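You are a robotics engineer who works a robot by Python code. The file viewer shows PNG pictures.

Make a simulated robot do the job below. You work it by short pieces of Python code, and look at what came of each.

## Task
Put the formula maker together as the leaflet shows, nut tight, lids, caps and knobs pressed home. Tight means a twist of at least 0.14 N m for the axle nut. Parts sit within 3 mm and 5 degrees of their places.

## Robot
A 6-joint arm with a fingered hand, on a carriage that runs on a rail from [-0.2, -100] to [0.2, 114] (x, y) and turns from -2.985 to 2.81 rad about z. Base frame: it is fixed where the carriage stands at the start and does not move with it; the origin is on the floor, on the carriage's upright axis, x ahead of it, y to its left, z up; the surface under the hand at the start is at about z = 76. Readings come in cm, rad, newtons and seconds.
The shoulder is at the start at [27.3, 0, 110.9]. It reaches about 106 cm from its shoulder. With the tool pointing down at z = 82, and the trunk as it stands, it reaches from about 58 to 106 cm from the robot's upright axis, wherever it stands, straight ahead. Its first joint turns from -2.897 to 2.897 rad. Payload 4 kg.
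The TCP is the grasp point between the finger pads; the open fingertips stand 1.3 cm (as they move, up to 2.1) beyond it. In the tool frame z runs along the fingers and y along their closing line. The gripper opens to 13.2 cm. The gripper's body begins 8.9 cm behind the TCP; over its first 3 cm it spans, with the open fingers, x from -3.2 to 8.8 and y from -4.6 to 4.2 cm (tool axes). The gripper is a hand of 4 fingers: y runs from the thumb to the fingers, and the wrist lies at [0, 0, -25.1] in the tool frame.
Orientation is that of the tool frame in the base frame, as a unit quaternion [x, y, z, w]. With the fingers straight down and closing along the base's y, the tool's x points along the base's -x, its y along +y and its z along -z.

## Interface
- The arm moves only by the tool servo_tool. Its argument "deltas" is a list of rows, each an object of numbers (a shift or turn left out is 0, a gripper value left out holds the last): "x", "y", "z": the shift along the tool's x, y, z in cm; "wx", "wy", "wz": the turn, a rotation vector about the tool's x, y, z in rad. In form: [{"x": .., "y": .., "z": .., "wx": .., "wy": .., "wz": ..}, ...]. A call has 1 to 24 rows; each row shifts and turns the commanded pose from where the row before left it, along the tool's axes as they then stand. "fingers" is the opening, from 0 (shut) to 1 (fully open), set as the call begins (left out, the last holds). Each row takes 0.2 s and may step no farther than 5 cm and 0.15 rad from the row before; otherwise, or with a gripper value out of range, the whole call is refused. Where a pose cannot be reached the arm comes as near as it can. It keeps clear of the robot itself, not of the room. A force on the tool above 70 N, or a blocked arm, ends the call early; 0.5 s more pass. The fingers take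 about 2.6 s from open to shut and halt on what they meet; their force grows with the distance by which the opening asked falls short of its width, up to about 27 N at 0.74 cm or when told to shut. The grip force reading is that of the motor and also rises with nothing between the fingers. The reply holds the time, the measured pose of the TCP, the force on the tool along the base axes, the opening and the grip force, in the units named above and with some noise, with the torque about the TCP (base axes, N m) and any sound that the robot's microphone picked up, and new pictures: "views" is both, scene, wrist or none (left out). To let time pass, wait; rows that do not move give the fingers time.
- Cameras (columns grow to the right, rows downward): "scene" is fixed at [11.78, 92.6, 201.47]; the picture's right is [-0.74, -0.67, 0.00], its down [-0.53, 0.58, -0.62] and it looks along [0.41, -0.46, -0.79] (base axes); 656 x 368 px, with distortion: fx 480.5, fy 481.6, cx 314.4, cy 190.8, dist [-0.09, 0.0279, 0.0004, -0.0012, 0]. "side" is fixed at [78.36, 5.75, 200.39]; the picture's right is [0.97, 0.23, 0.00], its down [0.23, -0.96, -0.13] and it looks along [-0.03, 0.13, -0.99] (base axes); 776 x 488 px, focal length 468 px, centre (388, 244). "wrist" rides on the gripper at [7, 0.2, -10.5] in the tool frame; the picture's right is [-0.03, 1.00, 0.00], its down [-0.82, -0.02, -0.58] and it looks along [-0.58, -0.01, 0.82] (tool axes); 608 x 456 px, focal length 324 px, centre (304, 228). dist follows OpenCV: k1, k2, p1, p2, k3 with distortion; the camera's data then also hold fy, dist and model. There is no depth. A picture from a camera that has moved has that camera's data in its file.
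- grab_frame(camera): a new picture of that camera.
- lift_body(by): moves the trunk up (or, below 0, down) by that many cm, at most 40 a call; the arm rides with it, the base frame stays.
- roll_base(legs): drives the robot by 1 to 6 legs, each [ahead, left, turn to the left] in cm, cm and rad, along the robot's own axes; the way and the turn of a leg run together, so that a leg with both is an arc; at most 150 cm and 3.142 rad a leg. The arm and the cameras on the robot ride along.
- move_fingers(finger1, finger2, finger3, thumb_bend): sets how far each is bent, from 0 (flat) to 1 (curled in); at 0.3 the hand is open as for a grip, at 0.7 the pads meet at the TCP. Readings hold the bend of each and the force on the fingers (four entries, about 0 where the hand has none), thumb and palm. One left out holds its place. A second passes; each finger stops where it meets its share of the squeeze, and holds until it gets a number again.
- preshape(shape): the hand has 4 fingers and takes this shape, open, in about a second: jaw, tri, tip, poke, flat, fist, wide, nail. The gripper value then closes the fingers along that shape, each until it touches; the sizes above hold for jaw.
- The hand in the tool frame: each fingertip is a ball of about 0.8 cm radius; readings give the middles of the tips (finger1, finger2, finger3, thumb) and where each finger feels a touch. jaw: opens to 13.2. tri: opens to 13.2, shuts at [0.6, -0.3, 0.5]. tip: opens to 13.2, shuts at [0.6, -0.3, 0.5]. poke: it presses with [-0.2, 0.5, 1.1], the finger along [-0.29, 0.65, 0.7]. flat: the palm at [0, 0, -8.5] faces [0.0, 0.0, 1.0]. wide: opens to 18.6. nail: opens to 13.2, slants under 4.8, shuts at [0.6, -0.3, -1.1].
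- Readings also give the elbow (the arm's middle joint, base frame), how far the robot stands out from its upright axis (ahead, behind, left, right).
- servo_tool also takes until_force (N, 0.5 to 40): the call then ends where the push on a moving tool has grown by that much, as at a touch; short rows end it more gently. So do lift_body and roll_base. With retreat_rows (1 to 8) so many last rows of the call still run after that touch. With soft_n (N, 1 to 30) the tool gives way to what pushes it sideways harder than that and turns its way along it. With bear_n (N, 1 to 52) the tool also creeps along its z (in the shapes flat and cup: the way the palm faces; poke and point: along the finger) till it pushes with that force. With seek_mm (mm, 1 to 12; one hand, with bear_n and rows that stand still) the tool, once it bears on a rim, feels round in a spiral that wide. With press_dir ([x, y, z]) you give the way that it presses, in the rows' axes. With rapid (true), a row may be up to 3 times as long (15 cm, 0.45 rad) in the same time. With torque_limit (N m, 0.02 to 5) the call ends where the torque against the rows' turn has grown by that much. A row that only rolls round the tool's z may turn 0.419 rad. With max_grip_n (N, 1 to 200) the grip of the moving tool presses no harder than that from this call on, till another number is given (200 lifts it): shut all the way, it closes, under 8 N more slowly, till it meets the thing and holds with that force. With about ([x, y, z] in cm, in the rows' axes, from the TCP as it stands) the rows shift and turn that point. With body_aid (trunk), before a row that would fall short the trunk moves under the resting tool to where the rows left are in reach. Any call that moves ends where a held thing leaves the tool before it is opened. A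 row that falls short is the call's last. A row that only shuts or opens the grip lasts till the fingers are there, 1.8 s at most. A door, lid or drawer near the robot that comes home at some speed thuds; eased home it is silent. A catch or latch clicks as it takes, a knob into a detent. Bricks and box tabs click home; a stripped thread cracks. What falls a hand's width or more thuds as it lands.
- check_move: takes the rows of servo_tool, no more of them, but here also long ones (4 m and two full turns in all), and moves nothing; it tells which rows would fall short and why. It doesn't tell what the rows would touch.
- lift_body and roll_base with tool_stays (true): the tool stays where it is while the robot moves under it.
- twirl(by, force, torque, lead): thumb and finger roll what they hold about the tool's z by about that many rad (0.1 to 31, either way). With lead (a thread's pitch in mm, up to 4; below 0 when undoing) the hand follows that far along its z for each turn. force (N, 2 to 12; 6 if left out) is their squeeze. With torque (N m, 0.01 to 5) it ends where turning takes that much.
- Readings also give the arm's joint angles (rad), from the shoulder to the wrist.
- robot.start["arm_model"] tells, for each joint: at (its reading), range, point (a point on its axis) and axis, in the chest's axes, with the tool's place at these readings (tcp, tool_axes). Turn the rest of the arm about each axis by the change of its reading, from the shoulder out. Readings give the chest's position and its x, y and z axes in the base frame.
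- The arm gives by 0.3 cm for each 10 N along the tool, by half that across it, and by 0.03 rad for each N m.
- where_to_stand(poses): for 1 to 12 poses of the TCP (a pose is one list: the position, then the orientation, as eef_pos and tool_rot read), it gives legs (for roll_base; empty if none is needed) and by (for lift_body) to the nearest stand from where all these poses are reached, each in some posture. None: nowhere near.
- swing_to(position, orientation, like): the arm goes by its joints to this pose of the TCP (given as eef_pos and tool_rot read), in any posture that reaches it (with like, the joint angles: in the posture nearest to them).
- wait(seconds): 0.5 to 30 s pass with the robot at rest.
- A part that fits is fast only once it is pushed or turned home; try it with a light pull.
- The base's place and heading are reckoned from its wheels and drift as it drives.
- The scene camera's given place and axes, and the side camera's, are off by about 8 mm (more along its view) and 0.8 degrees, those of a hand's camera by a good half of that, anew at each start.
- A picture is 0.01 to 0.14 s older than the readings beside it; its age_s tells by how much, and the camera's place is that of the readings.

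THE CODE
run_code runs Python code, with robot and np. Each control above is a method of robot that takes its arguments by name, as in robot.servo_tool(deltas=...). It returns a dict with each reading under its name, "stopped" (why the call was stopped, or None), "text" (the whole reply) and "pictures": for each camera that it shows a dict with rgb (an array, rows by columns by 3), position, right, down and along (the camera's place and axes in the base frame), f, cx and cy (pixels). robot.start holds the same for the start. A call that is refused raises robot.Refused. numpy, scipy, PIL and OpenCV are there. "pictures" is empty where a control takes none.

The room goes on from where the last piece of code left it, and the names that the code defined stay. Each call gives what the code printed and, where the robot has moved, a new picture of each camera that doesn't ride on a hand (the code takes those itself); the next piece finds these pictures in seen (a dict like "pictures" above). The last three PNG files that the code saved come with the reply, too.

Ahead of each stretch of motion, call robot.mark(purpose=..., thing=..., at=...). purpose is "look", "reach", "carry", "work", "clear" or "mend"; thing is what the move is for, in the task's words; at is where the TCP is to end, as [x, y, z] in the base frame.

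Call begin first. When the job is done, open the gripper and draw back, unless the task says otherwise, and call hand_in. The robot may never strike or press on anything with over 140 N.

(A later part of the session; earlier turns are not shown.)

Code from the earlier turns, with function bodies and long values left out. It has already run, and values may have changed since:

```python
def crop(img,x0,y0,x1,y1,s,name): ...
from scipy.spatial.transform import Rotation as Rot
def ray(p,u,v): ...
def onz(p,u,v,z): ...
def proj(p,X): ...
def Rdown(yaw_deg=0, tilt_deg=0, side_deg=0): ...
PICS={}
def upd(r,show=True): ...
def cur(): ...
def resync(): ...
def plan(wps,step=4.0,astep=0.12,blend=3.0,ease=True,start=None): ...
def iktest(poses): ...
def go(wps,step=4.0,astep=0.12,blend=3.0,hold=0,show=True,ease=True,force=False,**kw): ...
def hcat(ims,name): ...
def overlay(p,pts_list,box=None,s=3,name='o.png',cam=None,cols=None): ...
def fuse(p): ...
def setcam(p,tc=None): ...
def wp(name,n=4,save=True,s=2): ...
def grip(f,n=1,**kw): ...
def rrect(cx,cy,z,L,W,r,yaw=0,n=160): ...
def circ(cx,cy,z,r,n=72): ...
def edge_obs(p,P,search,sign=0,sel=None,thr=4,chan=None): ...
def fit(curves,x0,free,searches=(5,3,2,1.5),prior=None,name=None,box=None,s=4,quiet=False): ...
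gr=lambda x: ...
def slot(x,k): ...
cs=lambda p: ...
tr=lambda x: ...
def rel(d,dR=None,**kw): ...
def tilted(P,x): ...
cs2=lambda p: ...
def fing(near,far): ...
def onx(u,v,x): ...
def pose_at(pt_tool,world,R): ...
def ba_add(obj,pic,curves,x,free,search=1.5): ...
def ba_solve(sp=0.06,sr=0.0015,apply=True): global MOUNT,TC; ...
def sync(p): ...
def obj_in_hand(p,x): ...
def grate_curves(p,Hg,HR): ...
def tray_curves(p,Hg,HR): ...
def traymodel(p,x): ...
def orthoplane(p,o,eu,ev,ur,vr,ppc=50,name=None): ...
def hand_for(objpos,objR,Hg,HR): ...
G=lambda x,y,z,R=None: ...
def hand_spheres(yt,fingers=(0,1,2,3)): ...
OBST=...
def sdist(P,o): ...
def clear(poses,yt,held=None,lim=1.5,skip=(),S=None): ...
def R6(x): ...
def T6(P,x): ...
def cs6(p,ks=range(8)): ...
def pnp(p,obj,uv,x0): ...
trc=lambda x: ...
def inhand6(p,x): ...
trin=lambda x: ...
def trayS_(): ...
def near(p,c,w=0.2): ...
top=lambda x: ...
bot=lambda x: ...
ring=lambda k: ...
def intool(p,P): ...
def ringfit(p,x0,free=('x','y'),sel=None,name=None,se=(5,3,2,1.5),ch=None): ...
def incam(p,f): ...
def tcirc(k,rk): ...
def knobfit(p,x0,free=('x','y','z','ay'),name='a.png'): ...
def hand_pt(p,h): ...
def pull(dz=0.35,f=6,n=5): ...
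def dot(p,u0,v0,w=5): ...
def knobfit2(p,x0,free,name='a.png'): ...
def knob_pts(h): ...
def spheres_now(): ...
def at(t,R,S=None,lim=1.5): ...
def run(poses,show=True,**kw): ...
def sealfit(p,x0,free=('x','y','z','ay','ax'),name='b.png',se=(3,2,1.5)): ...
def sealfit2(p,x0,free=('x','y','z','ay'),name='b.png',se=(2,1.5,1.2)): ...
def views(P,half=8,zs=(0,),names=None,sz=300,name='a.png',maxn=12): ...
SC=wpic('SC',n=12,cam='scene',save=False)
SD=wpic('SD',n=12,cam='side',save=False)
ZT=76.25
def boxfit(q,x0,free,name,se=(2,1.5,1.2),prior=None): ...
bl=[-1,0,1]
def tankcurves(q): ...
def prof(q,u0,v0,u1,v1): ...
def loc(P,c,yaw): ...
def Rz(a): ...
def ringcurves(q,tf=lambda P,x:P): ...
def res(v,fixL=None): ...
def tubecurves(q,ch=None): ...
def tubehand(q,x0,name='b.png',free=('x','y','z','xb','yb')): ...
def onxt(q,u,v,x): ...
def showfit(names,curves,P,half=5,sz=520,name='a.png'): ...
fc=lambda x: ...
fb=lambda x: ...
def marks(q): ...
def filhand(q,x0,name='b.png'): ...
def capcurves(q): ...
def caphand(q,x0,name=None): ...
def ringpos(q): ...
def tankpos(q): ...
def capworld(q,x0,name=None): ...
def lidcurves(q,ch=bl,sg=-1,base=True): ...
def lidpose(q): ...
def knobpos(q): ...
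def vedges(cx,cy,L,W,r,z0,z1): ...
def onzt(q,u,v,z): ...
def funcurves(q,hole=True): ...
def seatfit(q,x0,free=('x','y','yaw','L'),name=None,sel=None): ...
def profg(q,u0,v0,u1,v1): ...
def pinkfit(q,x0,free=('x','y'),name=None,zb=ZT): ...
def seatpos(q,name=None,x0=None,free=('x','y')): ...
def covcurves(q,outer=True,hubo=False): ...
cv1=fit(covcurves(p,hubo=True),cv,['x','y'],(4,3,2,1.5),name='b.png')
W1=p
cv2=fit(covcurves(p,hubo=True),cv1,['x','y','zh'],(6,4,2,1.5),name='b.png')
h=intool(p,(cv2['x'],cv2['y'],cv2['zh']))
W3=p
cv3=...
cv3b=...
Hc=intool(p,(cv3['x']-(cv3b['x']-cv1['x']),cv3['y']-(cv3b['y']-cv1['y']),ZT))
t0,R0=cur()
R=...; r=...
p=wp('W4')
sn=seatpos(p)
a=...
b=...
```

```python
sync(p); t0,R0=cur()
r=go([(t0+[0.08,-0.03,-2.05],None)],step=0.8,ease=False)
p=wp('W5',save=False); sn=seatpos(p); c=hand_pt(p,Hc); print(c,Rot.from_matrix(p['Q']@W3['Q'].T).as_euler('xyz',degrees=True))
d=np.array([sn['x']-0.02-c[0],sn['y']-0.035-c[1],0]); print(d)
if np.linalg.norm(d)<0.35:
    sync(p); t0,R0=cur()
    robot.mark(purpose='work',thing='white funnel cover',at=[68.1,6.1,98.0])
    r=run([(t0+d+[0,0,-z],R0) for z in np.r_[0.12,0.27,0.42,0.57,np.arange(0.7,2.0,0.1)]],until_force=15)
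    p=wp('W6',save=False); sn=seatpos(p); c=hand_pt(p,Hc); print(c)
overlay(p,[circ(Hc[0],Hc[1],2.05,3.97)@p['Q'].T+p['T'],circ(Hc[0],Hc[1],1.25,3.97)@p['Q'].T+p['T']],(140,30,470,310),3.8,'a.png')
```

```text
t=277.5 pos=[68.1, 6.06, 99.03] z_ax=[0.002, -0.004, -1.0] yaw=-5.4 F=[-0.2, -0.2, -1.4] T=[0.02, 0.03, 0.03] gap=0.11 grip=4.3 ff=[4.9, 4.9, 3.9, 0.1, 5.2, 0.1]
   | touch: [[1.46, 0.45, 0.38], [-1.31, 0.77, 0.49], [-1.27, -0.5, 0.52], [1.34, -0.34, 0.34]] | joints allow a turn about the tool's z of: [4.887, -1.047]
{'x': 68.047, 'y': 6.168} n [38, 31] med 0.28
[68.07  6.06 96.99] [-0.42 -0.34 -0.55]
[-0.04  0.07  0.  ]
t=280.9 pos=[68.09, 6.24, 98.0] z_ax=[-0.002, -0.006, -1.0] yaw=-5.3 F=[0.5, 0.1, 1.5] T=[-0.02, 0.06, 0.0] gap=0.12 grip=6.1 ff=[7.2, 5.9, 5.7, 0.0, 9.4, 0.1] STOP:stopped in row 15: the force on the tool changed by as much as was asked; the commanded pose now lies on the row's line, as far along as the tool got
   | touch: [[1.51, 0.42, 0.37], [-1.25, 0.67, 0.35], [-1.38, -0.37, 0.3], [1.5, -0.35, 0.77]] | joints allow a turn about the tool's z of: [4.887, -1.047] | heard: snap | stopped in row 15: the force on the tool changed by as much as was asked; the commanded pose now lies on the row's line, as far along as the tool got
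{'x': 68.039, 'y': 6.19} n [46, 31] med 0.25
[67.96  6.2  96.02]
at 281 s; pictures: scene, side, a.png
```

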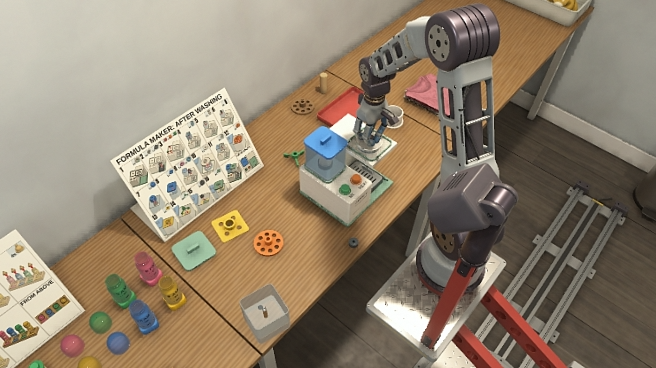

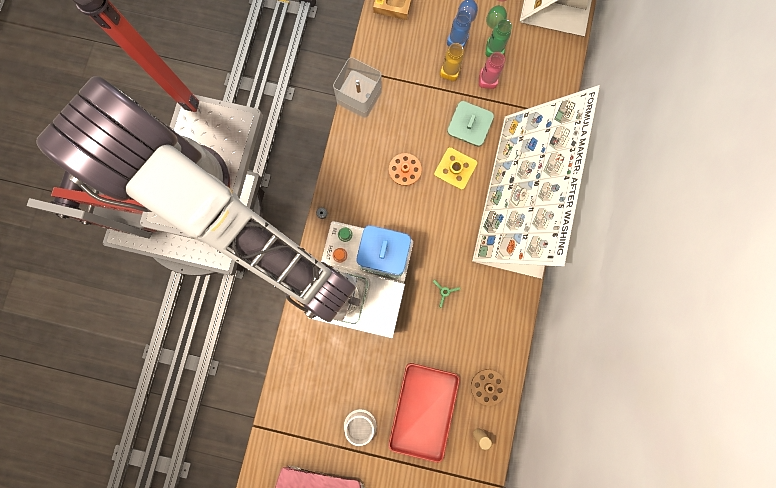

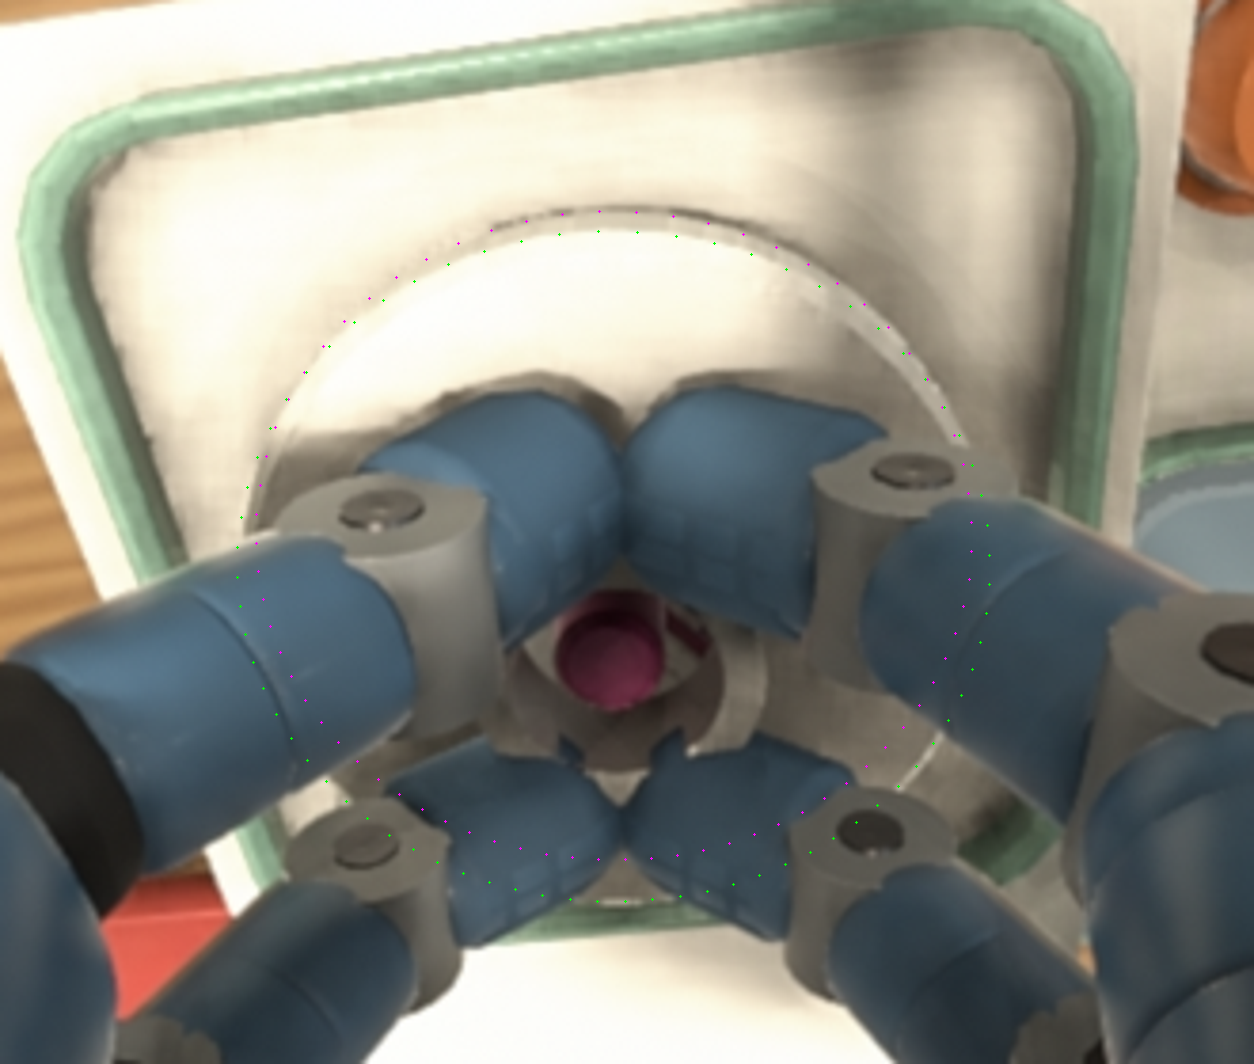

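```python
robot.mark(purpose='clear',thing='white funnel cover',at=[68.1,6.2,102])
r=robot.servo_tool(deltas=[dict(z=-0.1),dict(z=-0.03),{},dict(z=-0.5),dict(z=-1.5),dict(z=-2.0)],fingers=0.2); upd(r); resync()
p=wp('W7',save=False); sn=seatpos(p)
x=fit([dict(p=p,f=lambda x:circ(x['x'],x['y'],x['zh'],1.055),sign=1,thr=3)],dict(x=68.05,y=6.15,zh=98.0),['x','y','zh'],(4,3,2,1.5))
a=crop(p['rgb'],150,30,460,290,2.7,'t.png')
OBST['funnel']=('c',(68.03,6.1),4.0,96.85); OBST['stem']=('c',(68.03,6.1),1.5,98.05)
ims=[a]
for q,o in ((SC,(-0.2,-0.0)),(SD,(-0.75,-0.5))):
    uv=proj(q,np.array([[57.4,61.9,81]]))[0].astype(int)
    ims.append(overlay(q,[rrect(57.6+o[0],62.2+o[1],ZT+9.3,10,10,1.4,-15),rrect(57.6+o[0],62.2+o[1],ZT,10,10,1.4,-15)],(uv[0]-38,uv[1]-38,uv[0]+38,uv[1]+38),9,None))
hcat(ims,'a.png')
```

```text
t=282.6 pos=[68.05, 6.36, 102.14] z_ax=[-0.0, -0.006, -1.0] yaw=-5.3 F=[-0.1, 0.0, 1.4] T=[-0.01, 0.01, -0.01] gap=2.75 grip=0.1 ff=[0.0, 0.1, 0.0, 0.1, 0.1, 0.0]
   | joints allow a turn about the tool's z of: [4.887, -1.047]
{'x': 68.042, 'y': 6.191} n [52, 31] med 0.18
{'x': 67.892, 'y': 6.118, 'zh': 98.246} n [72] med 0.06
at 283 s; pictures: scene, side, t.png
```

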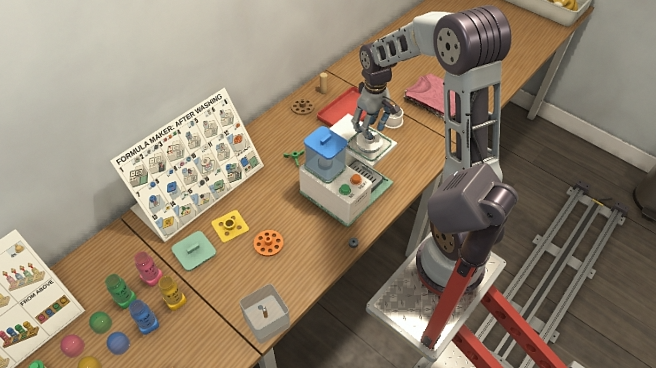

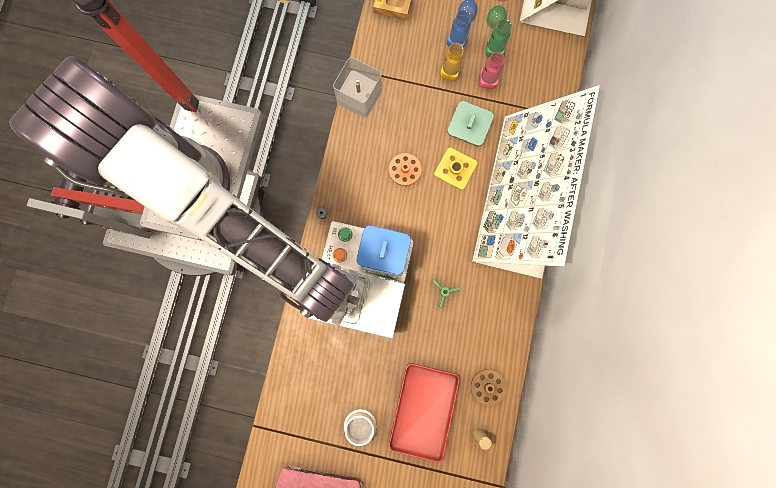

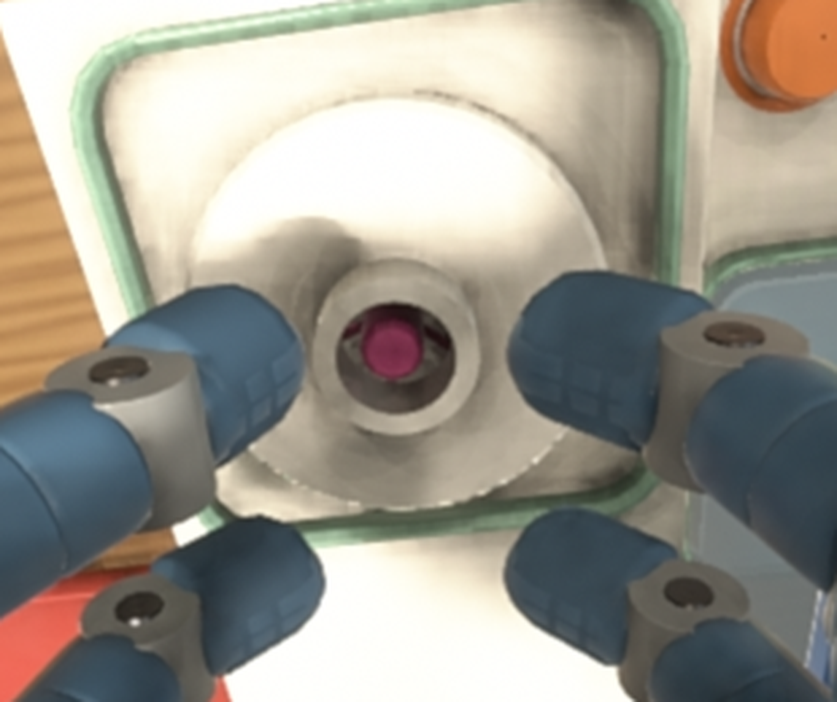

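```python
hcat(ims[1:],'b.png')
```

```text
at 283 s; pictures: b.png
```

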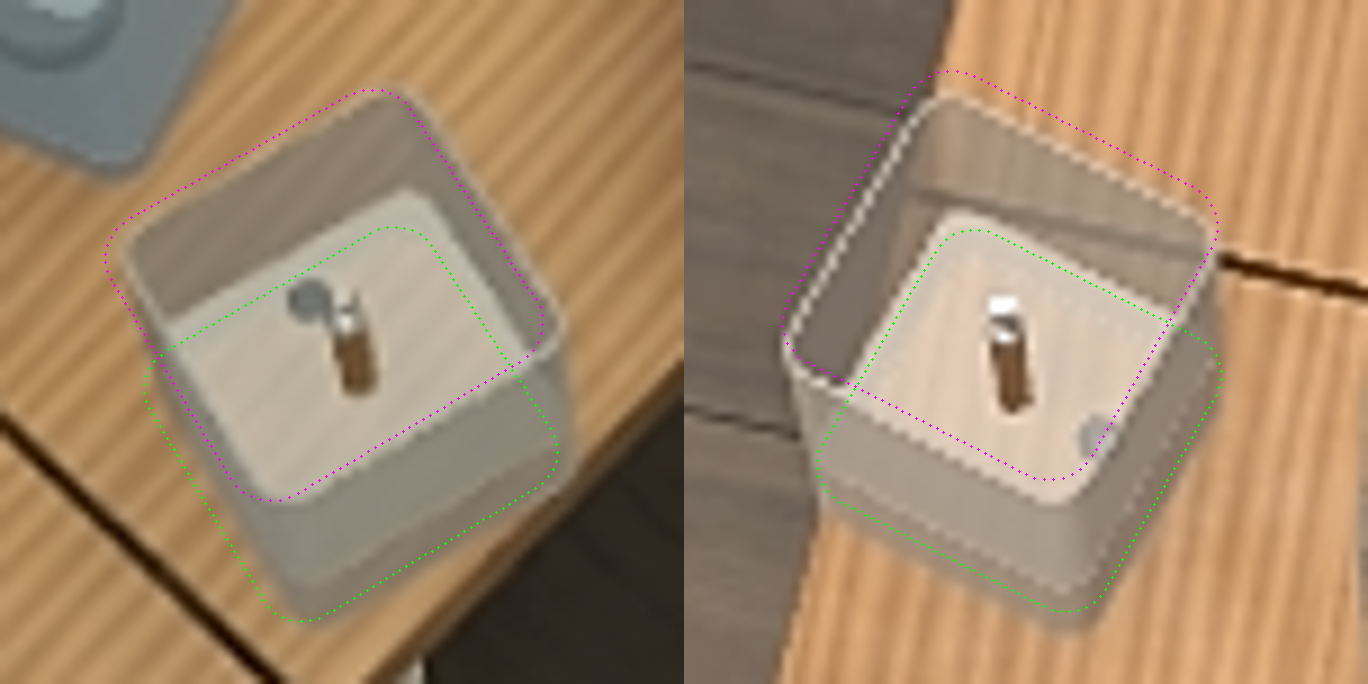

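```python
sync(p)
R=Rdown(-14)
W=[((63.5,14,105),Rdown(-7)),((60,35,102),Rdown(-10)),((57.7,58,96),R),((57.5,61.7,90.5),R)]
kw=dict(step=[3.5,4.3,4.3,3],blend=[4,6,4])
P=plan(W,**kw); b=clear(P,5.0,lim=3); print(iktest(P)[0])
assert all(v[0]>1.2 for k,v in b.items() if k!='table')
robot.mark(purpose='reach',thing='powder container',at=[57.5,61.7,84])
r=go(W,fingers=1.0,**kw)
p=wp('D1')
```

```text
clearance 17 rows {'tank': (0.98, 0, [-1.8, 5.0, 0.5])}
2.9775052494088634e-11
Traceback (most recent call last):
  File "code185", line 6, in <module>
    assert all(v[0]>1.2 for k,v in b.items() if k!='table')
           ~~~^^^^^^^^^^^^^^^^^^^^^^^^^^^^^^^^^^^^^^^^^^^^^
AssertionError
at 283 s; pictures: none, as the robot has not moved
```

```python
W=[((65,7.5,105.5),Rdown(-6)),((61,25,104.5),Rdown(-9)),((57.7,58,96),R),((57.5,61.7,90.5),R)]
kw=dict(step=[3.0,4.3,4.3,3],blend=[2.5,6,4])
P=plan(W,**kw); b=clear(P,4.0,lim=3); print(iktest(P)[0])
assert all(v[0]>1.2 for k,v in b.items() if k!='table')
robot.mark(purpose='reach',thing='powder container',at=[57.5,61.7,84])
r=go(W,fingers=1.0,**kw)
p=wp('D1')
```

```text
clearance 17 rows {'tank': (2.58, 0, [-1.8, 4.4, -0.2])}
1.2460876010136877e-10
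t=286.5 pos=[57.4, 61.54, 90.62] z_ax=[0.001, 0.006, -1.0] yaw=-13.6 F=[0.2, -0.7, -0.4] T=[-0.02, 0.0, 0.05] gap=13.19 grip=0.1 ff=[0.0, 0.0, 0.0, 0.0, 0.0, 0.0]
   | joints allow a turn about the tool's z of: [3.316, -2.443]
at 286 s; pictures: scene, side, D1.png
```

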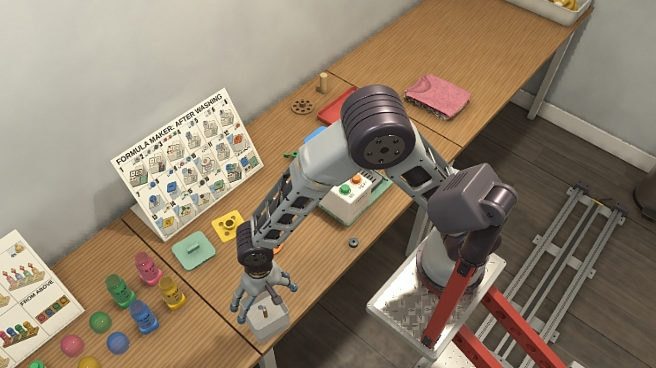

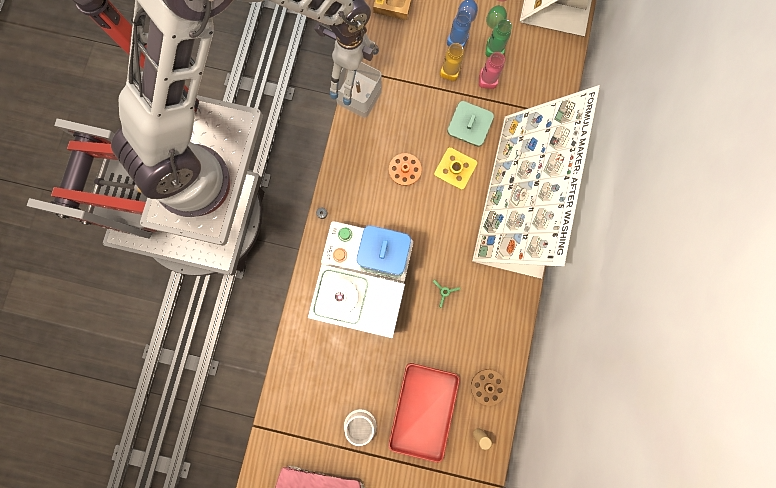

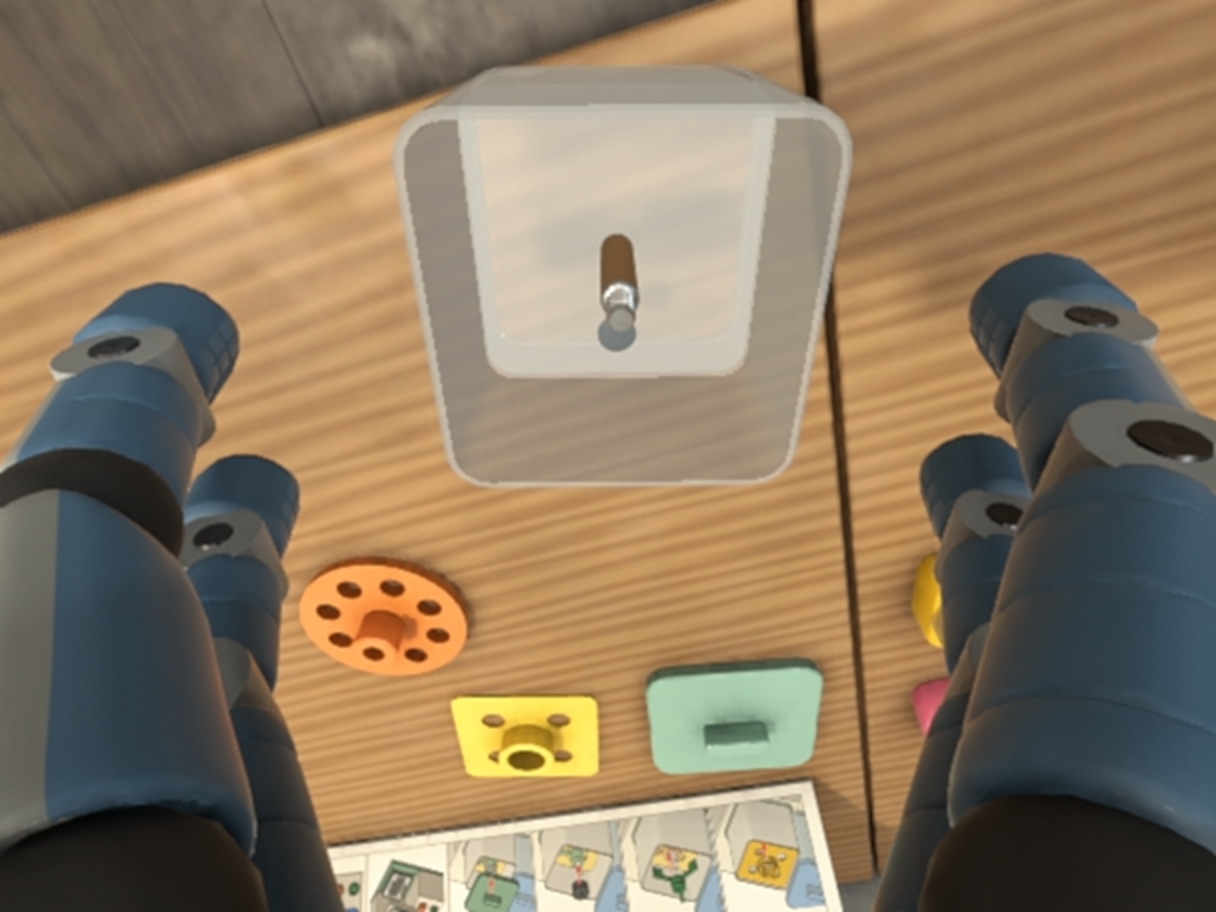

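```python
def concurves(q,zb=None):
    return [dict(p=q,f=lambda x:rrect(x['x'],x['y'],x['z'],x['L'],x['L'],x['r'],x['yaw']),sel=near(q,-1,-0.6),chan=bl,sign=-1,thr=3),
            dict(p=q,f=lambda x:rrect(x['x'],x['y'],x['z']-x['h'],x['L'],x['L'],x['r'],x['yaw']),sel=near(q,1,0.8),chan=bl,sign=-1,thr=3),
            dict(p=q,f=lambda x:rrect(x['x'],x['y'],x['z']-x['h']+x['fl'],x['L']-0.44,x['L']-0.44,x['r']-0.22,x['yaw']),sel=near(q,-1,-0.3),sign=-1,thr=3)]
c0=onz(p,309,124,ZT+3.3); print(c0)
cn=fit(concurves(p),dict(x=57.55,y=61.9,z=ZT+9.5,h=9.5,L=9.9,r=1.3,yaw=-14.5,fl=3.3),['x','y','z','r','yaw','fl'],(8,5,3,2,1.5),name='b.png')
crop(p['rgb'],285,105,335,185,12,'a.png')
```

```text
[57.68 62.02 79.55]
{'x': 57.699, 'y': 61.981, 'z': 85.937, 'r': 1.225, 'yaw': -14.982, 'fl': 3.17} n [109, 27, 93] med 0.13
at 286 s; pictures: b.png, a.png
```

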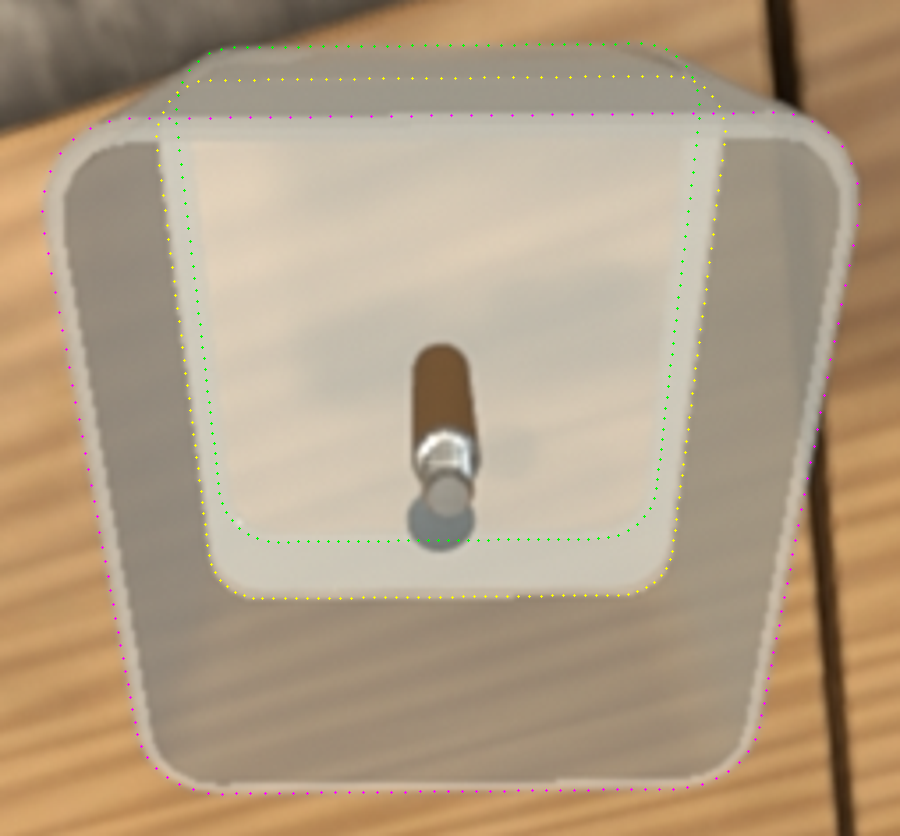

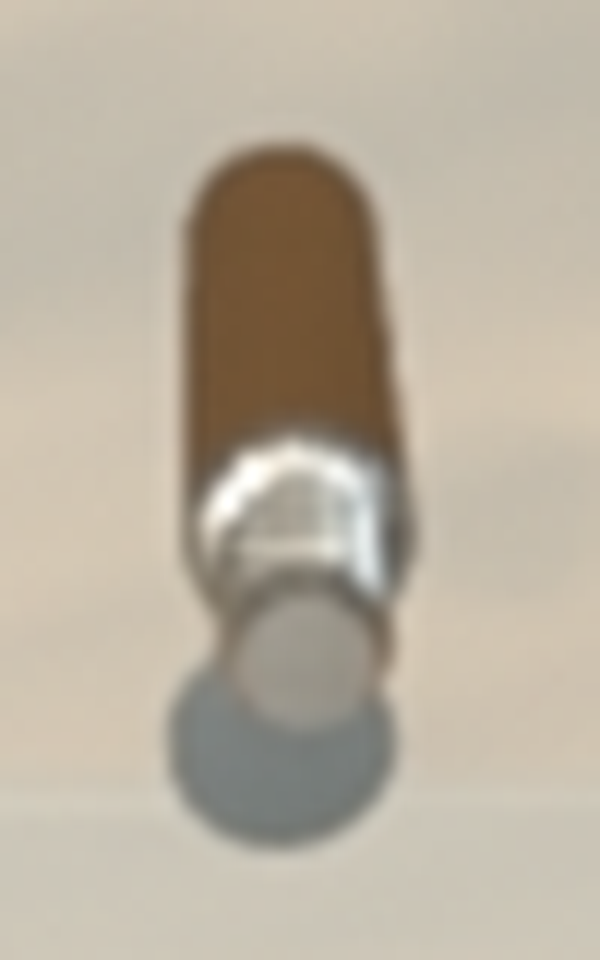

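```python
D1=p
def axz(q,u,v,c):
    o,d=ray(q,u,v); t=((np.array(c)-o[:2])@d[:2])/(d[:2]@d[:2]); return (o+t*d)
print(axz(p,310.5,160.2,(57.7,61.98)),axz(p,310.0,149.5,(57.7,61.98)),axz(p,308.5,124.8,(57.7,61.98)))
sync(p)
R=Rdown(-15)
r=go([((57.7,61.98,88.3),R),((57.7,61.98,84.1),R)],step=2.0,blend=1,fingers=0.88)
D2=wp('D2',save=False)
cn2=fit(concurves(D1)+concurves(D2),cn,['x','y','z','L','r','yaw','fl'],(5,3,2,1.5))
r=grip(0.0,n=6,max_grip_n=14)
print(r['fingertips'],r['touch'])
p=wp('D3')
cn3=fit(concurves(p),cn2,['x','y','yaw'],(4,3,2,1.5),name='b.png')
```

```text
[57.7  61.98 85.36] [57.7  61.98 83.91] [57.7  61.98 79.63]
t=287.8 pos=[57.64, 61.83, 84.2] z_ax=[-0.004, 0.003, -1.0] yaw=-15.2 F=[0.7, -0.8, 0.9] T=[0.0, -0.02, 0.0] gap=11.32 grip=0.1 ff=[0.0, 0.0, 0.0, 0.1, 0.0, 0.0]
   | joints allow a turn about the tool's z of: [3.316, -2.618]
{'x': 57.762, 'y': 61.931, 'z': 85.73, 'L': 10.07, 'r': 1.273, 'yaw': -15.015, 'fl': 3.088} n [108, 27, 93, 77, 31, 92] med 0.29
t=290.2 pos=[57.64, 61.85, 84.17] z_ax=[-0.004, 0.003, -1.0] yaw=-15.1 F=[-0.7, -0.3, 0.5] T=[0.06, -0.03, 0.03] gap=9.39 grip=14.1 ff=[13.2, 12.8, 12.8, 0.0, 13.3, 0.1]
   | mean force: [-0.05, 0.25, -0.11] | touch: [[1.78, 4.93, 0.5], [-1.77, 5.0, 0.53], [-1.82, -4.95, 0.57], [1.79, -5.03, 0.52]] | joints allow a turn about the tool's z of: [3.316, -2.618]
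[[1.81, 5.44, 0.49], [-1.81, 5.54, 0.56], [-1.8, -5.64, 0.51], [1.83, -5.62, 0.45]] [[1.78, 4.93, 0.5], [-1.77, 5.0, 0.53], [-1.82, -4.95, 0.57], [1.79, -5.03, 0.52]]
{'x': 57.749, 'y': 61.869, 'yaw': -14.817} n [74, 31, 93] med 0.27
at 290 s; pictures: scene, side, D3.png, b.png
```

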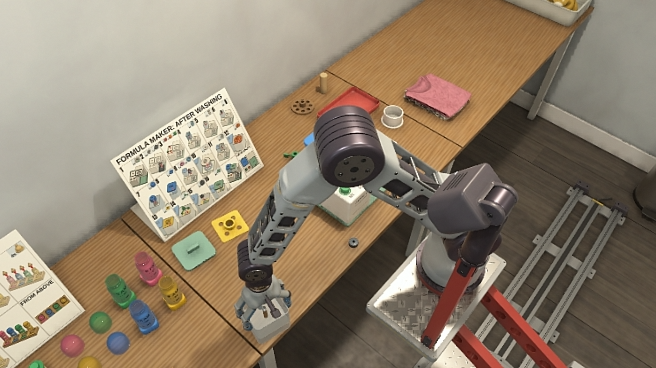

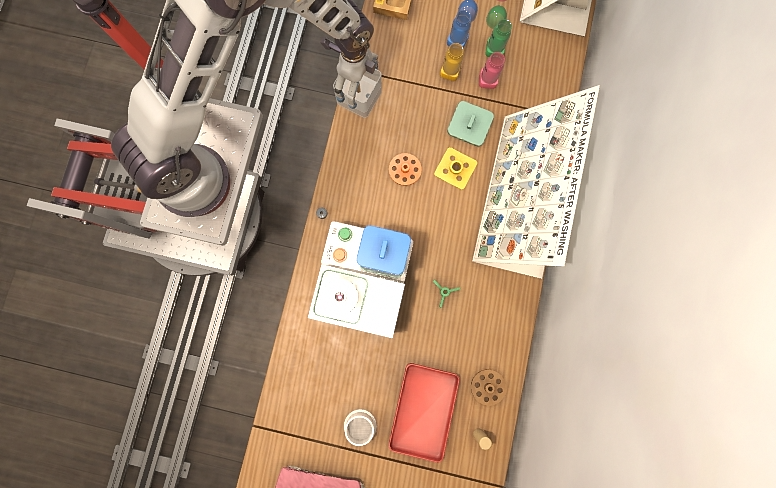

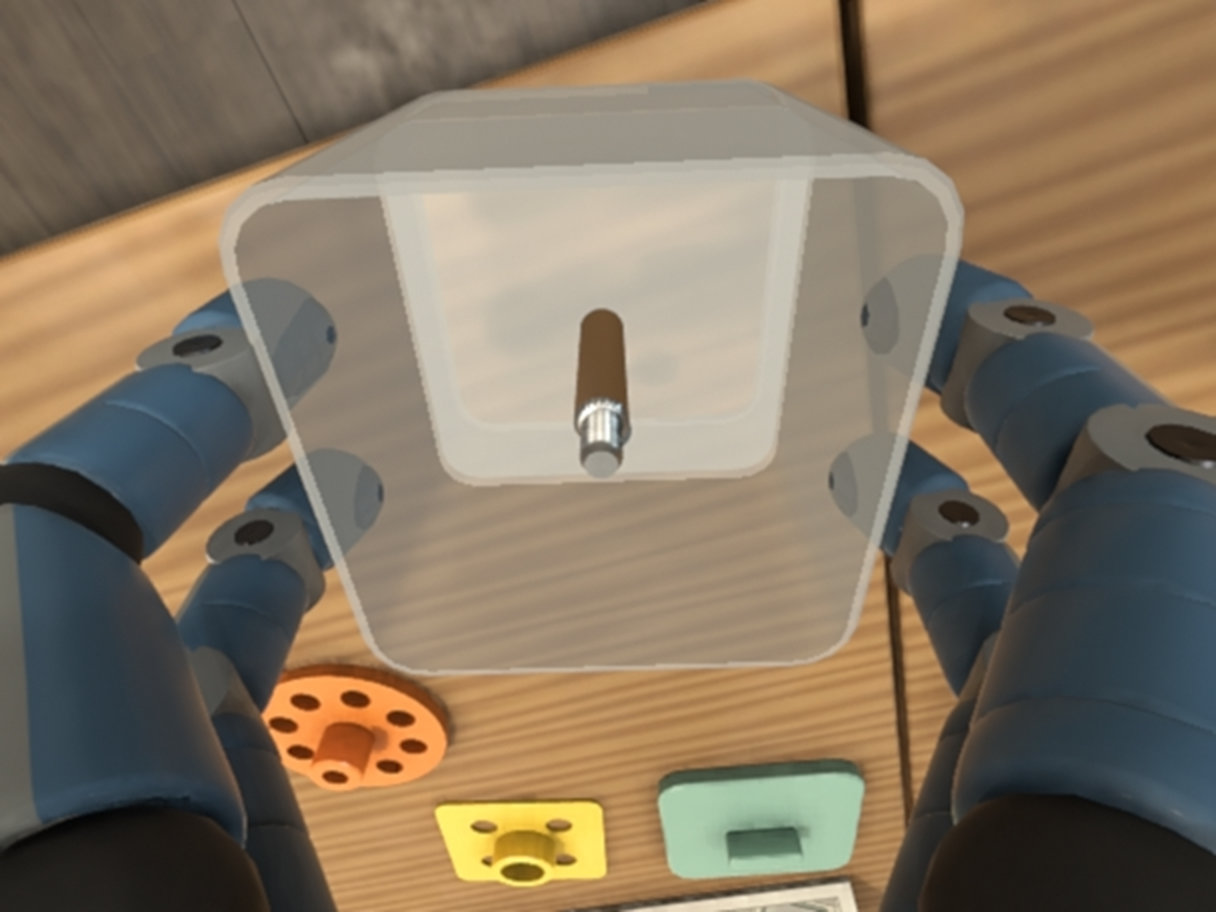

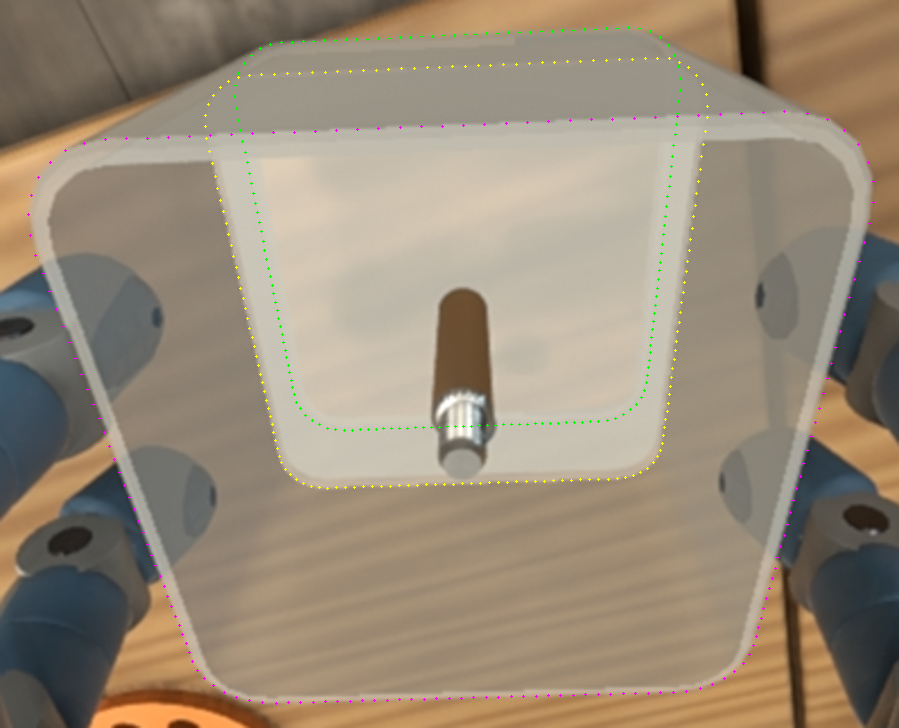

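View /workdir/runs/start0/L1.png

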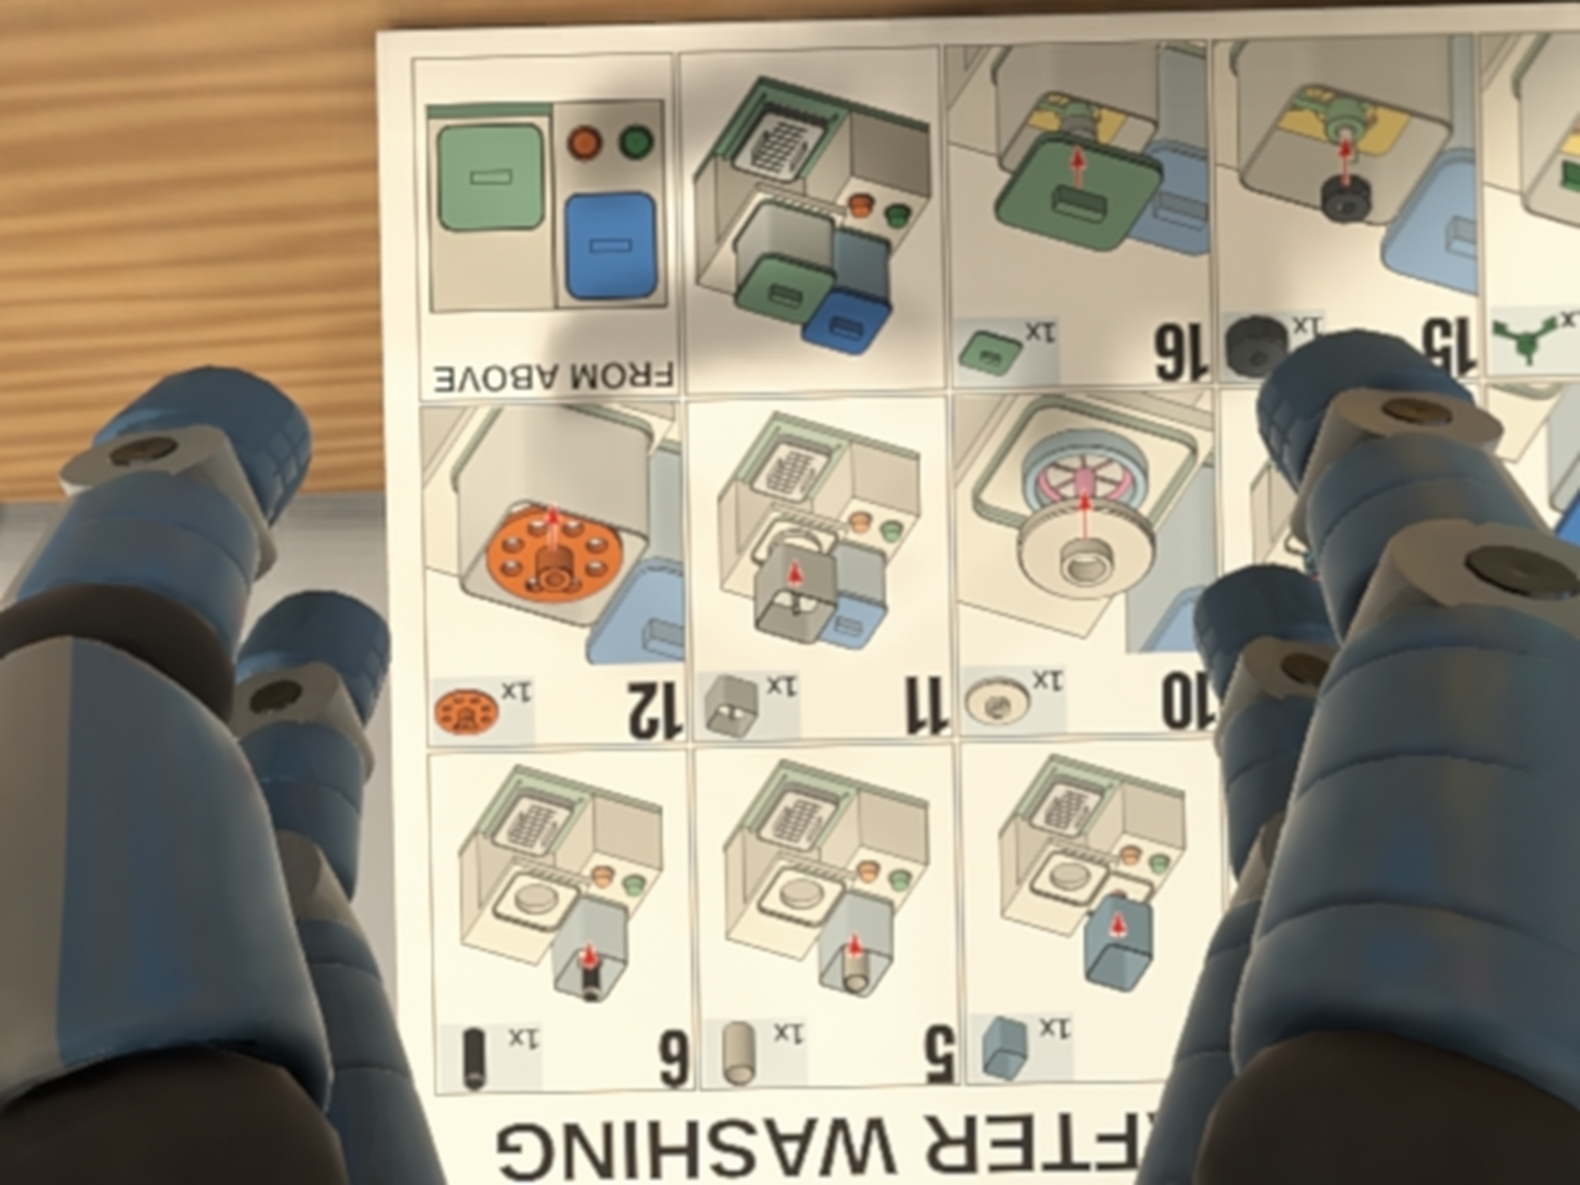

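View /workdir/runs/start0/D3.png

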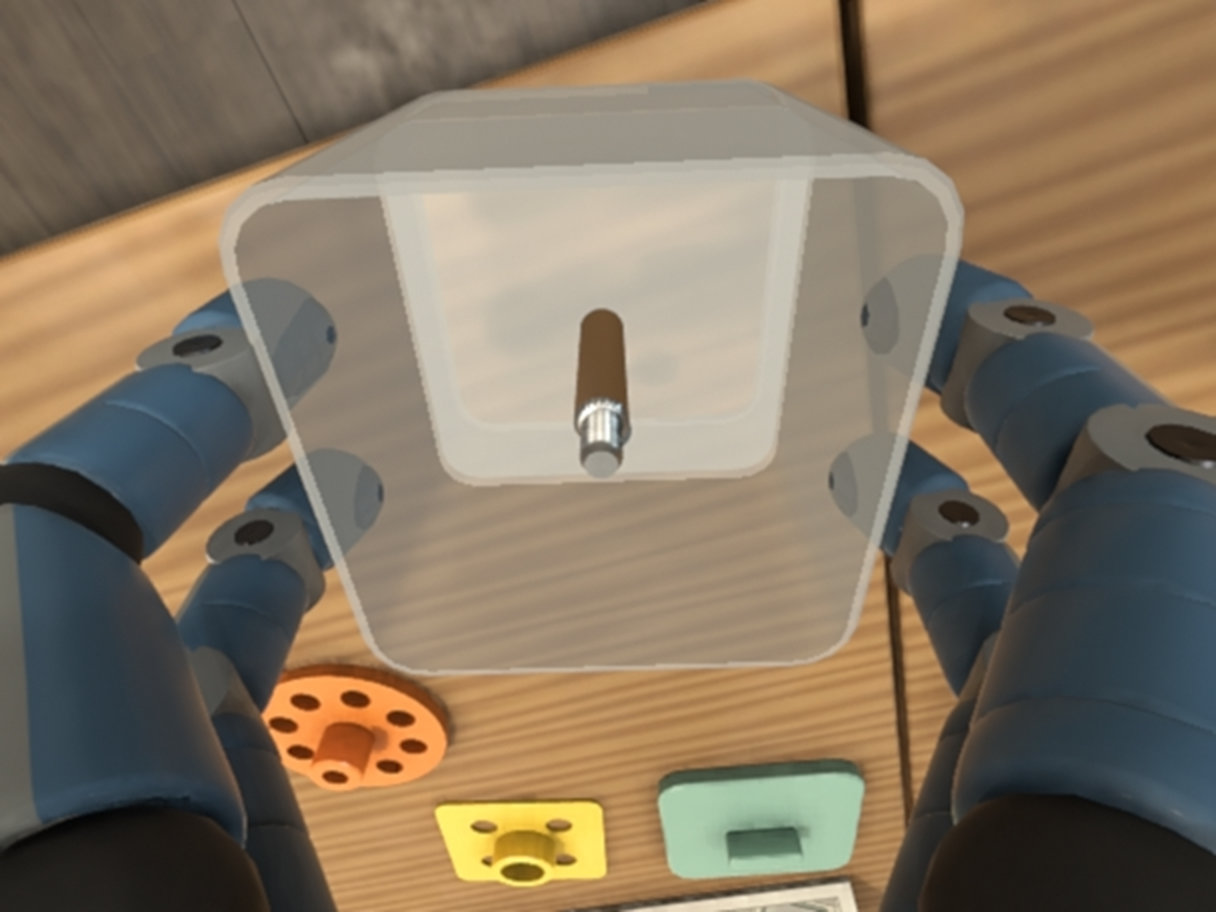

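View /workdir/runs/start0/L2.png

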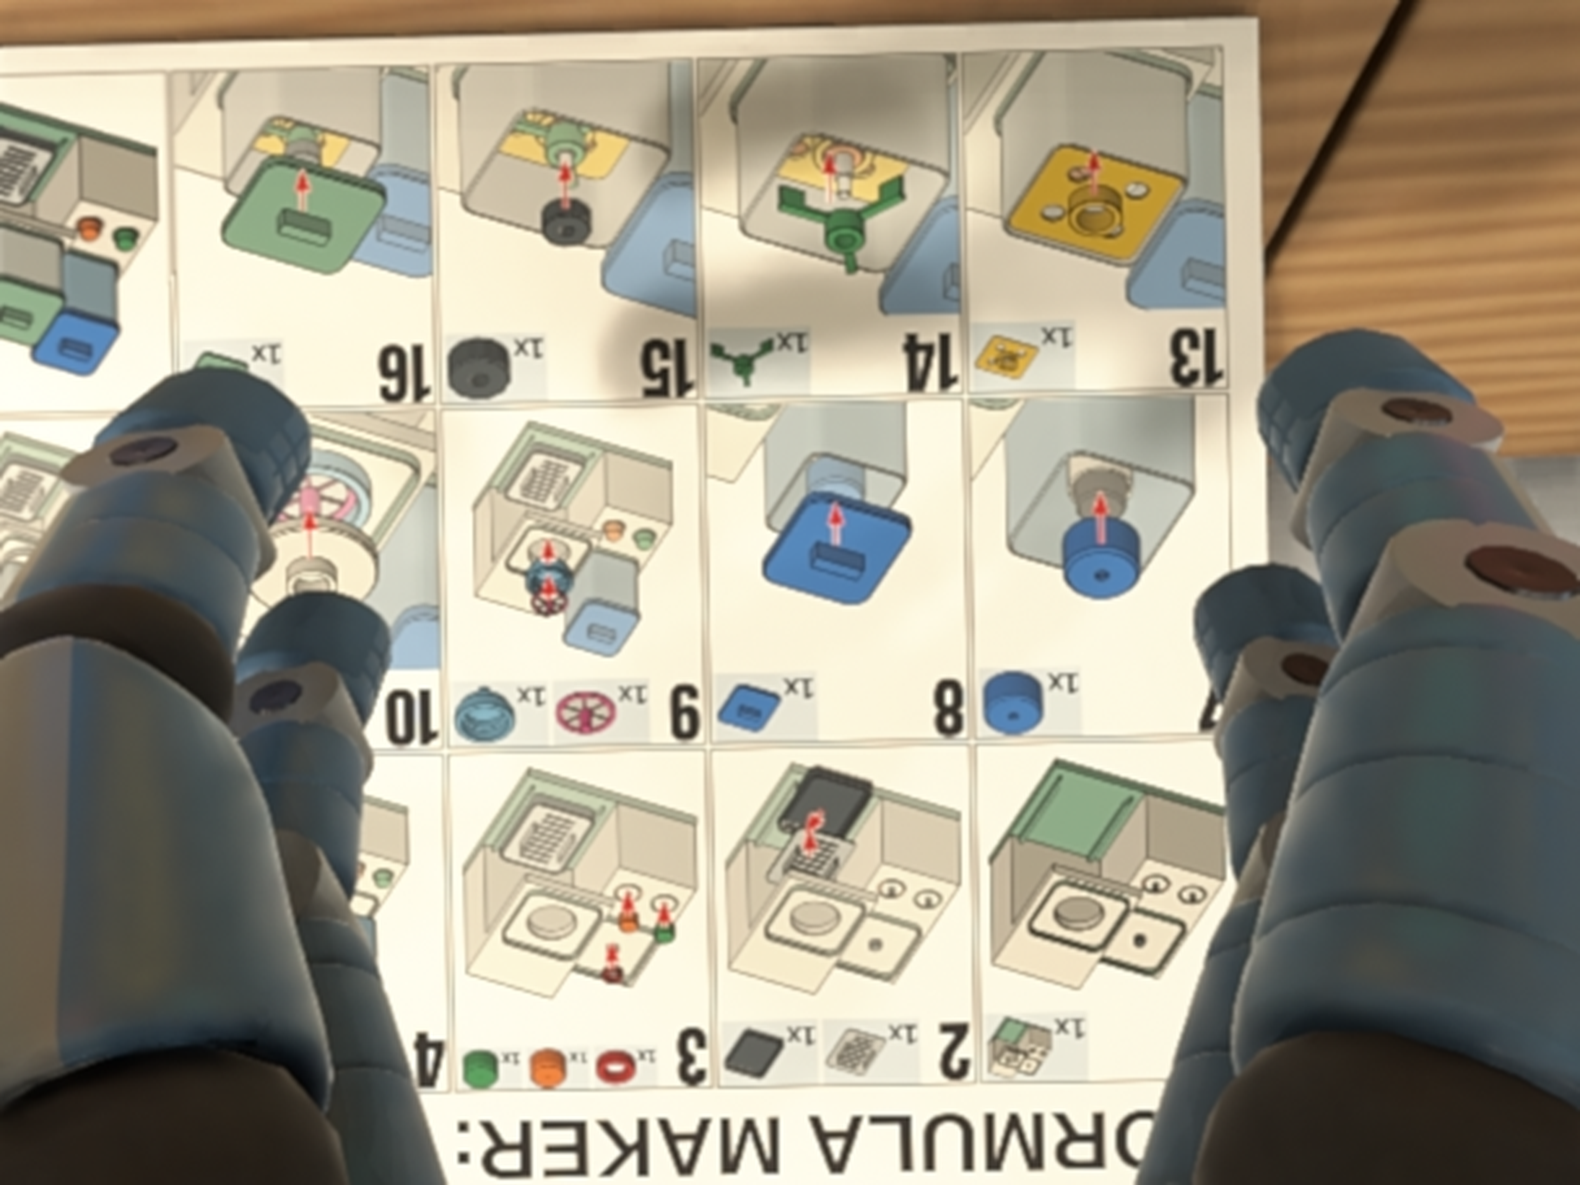

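```python
import inspect
from PIL import Image
q=PICS['L1']; I=Image.fromarray(q['rgb']); print(I.size)
a=I.crop((262,150,368,290)).rotate(180).resize((636,840),Image.LANCZOS)
b=I.crop((160,150,266,290)).rotate(180).resize((636,840),Image.LANCZOS)
O=Image.new('RGB',(1272,840)); O.paste(a,(0,0)); O.paste(b,(636,0)); O.save('b.png')
views([57.75,61.87,80],half=8,sz=300,name='a.png')
```

```text
(608, 456)
41
at 290 s; pictures: b.png
```

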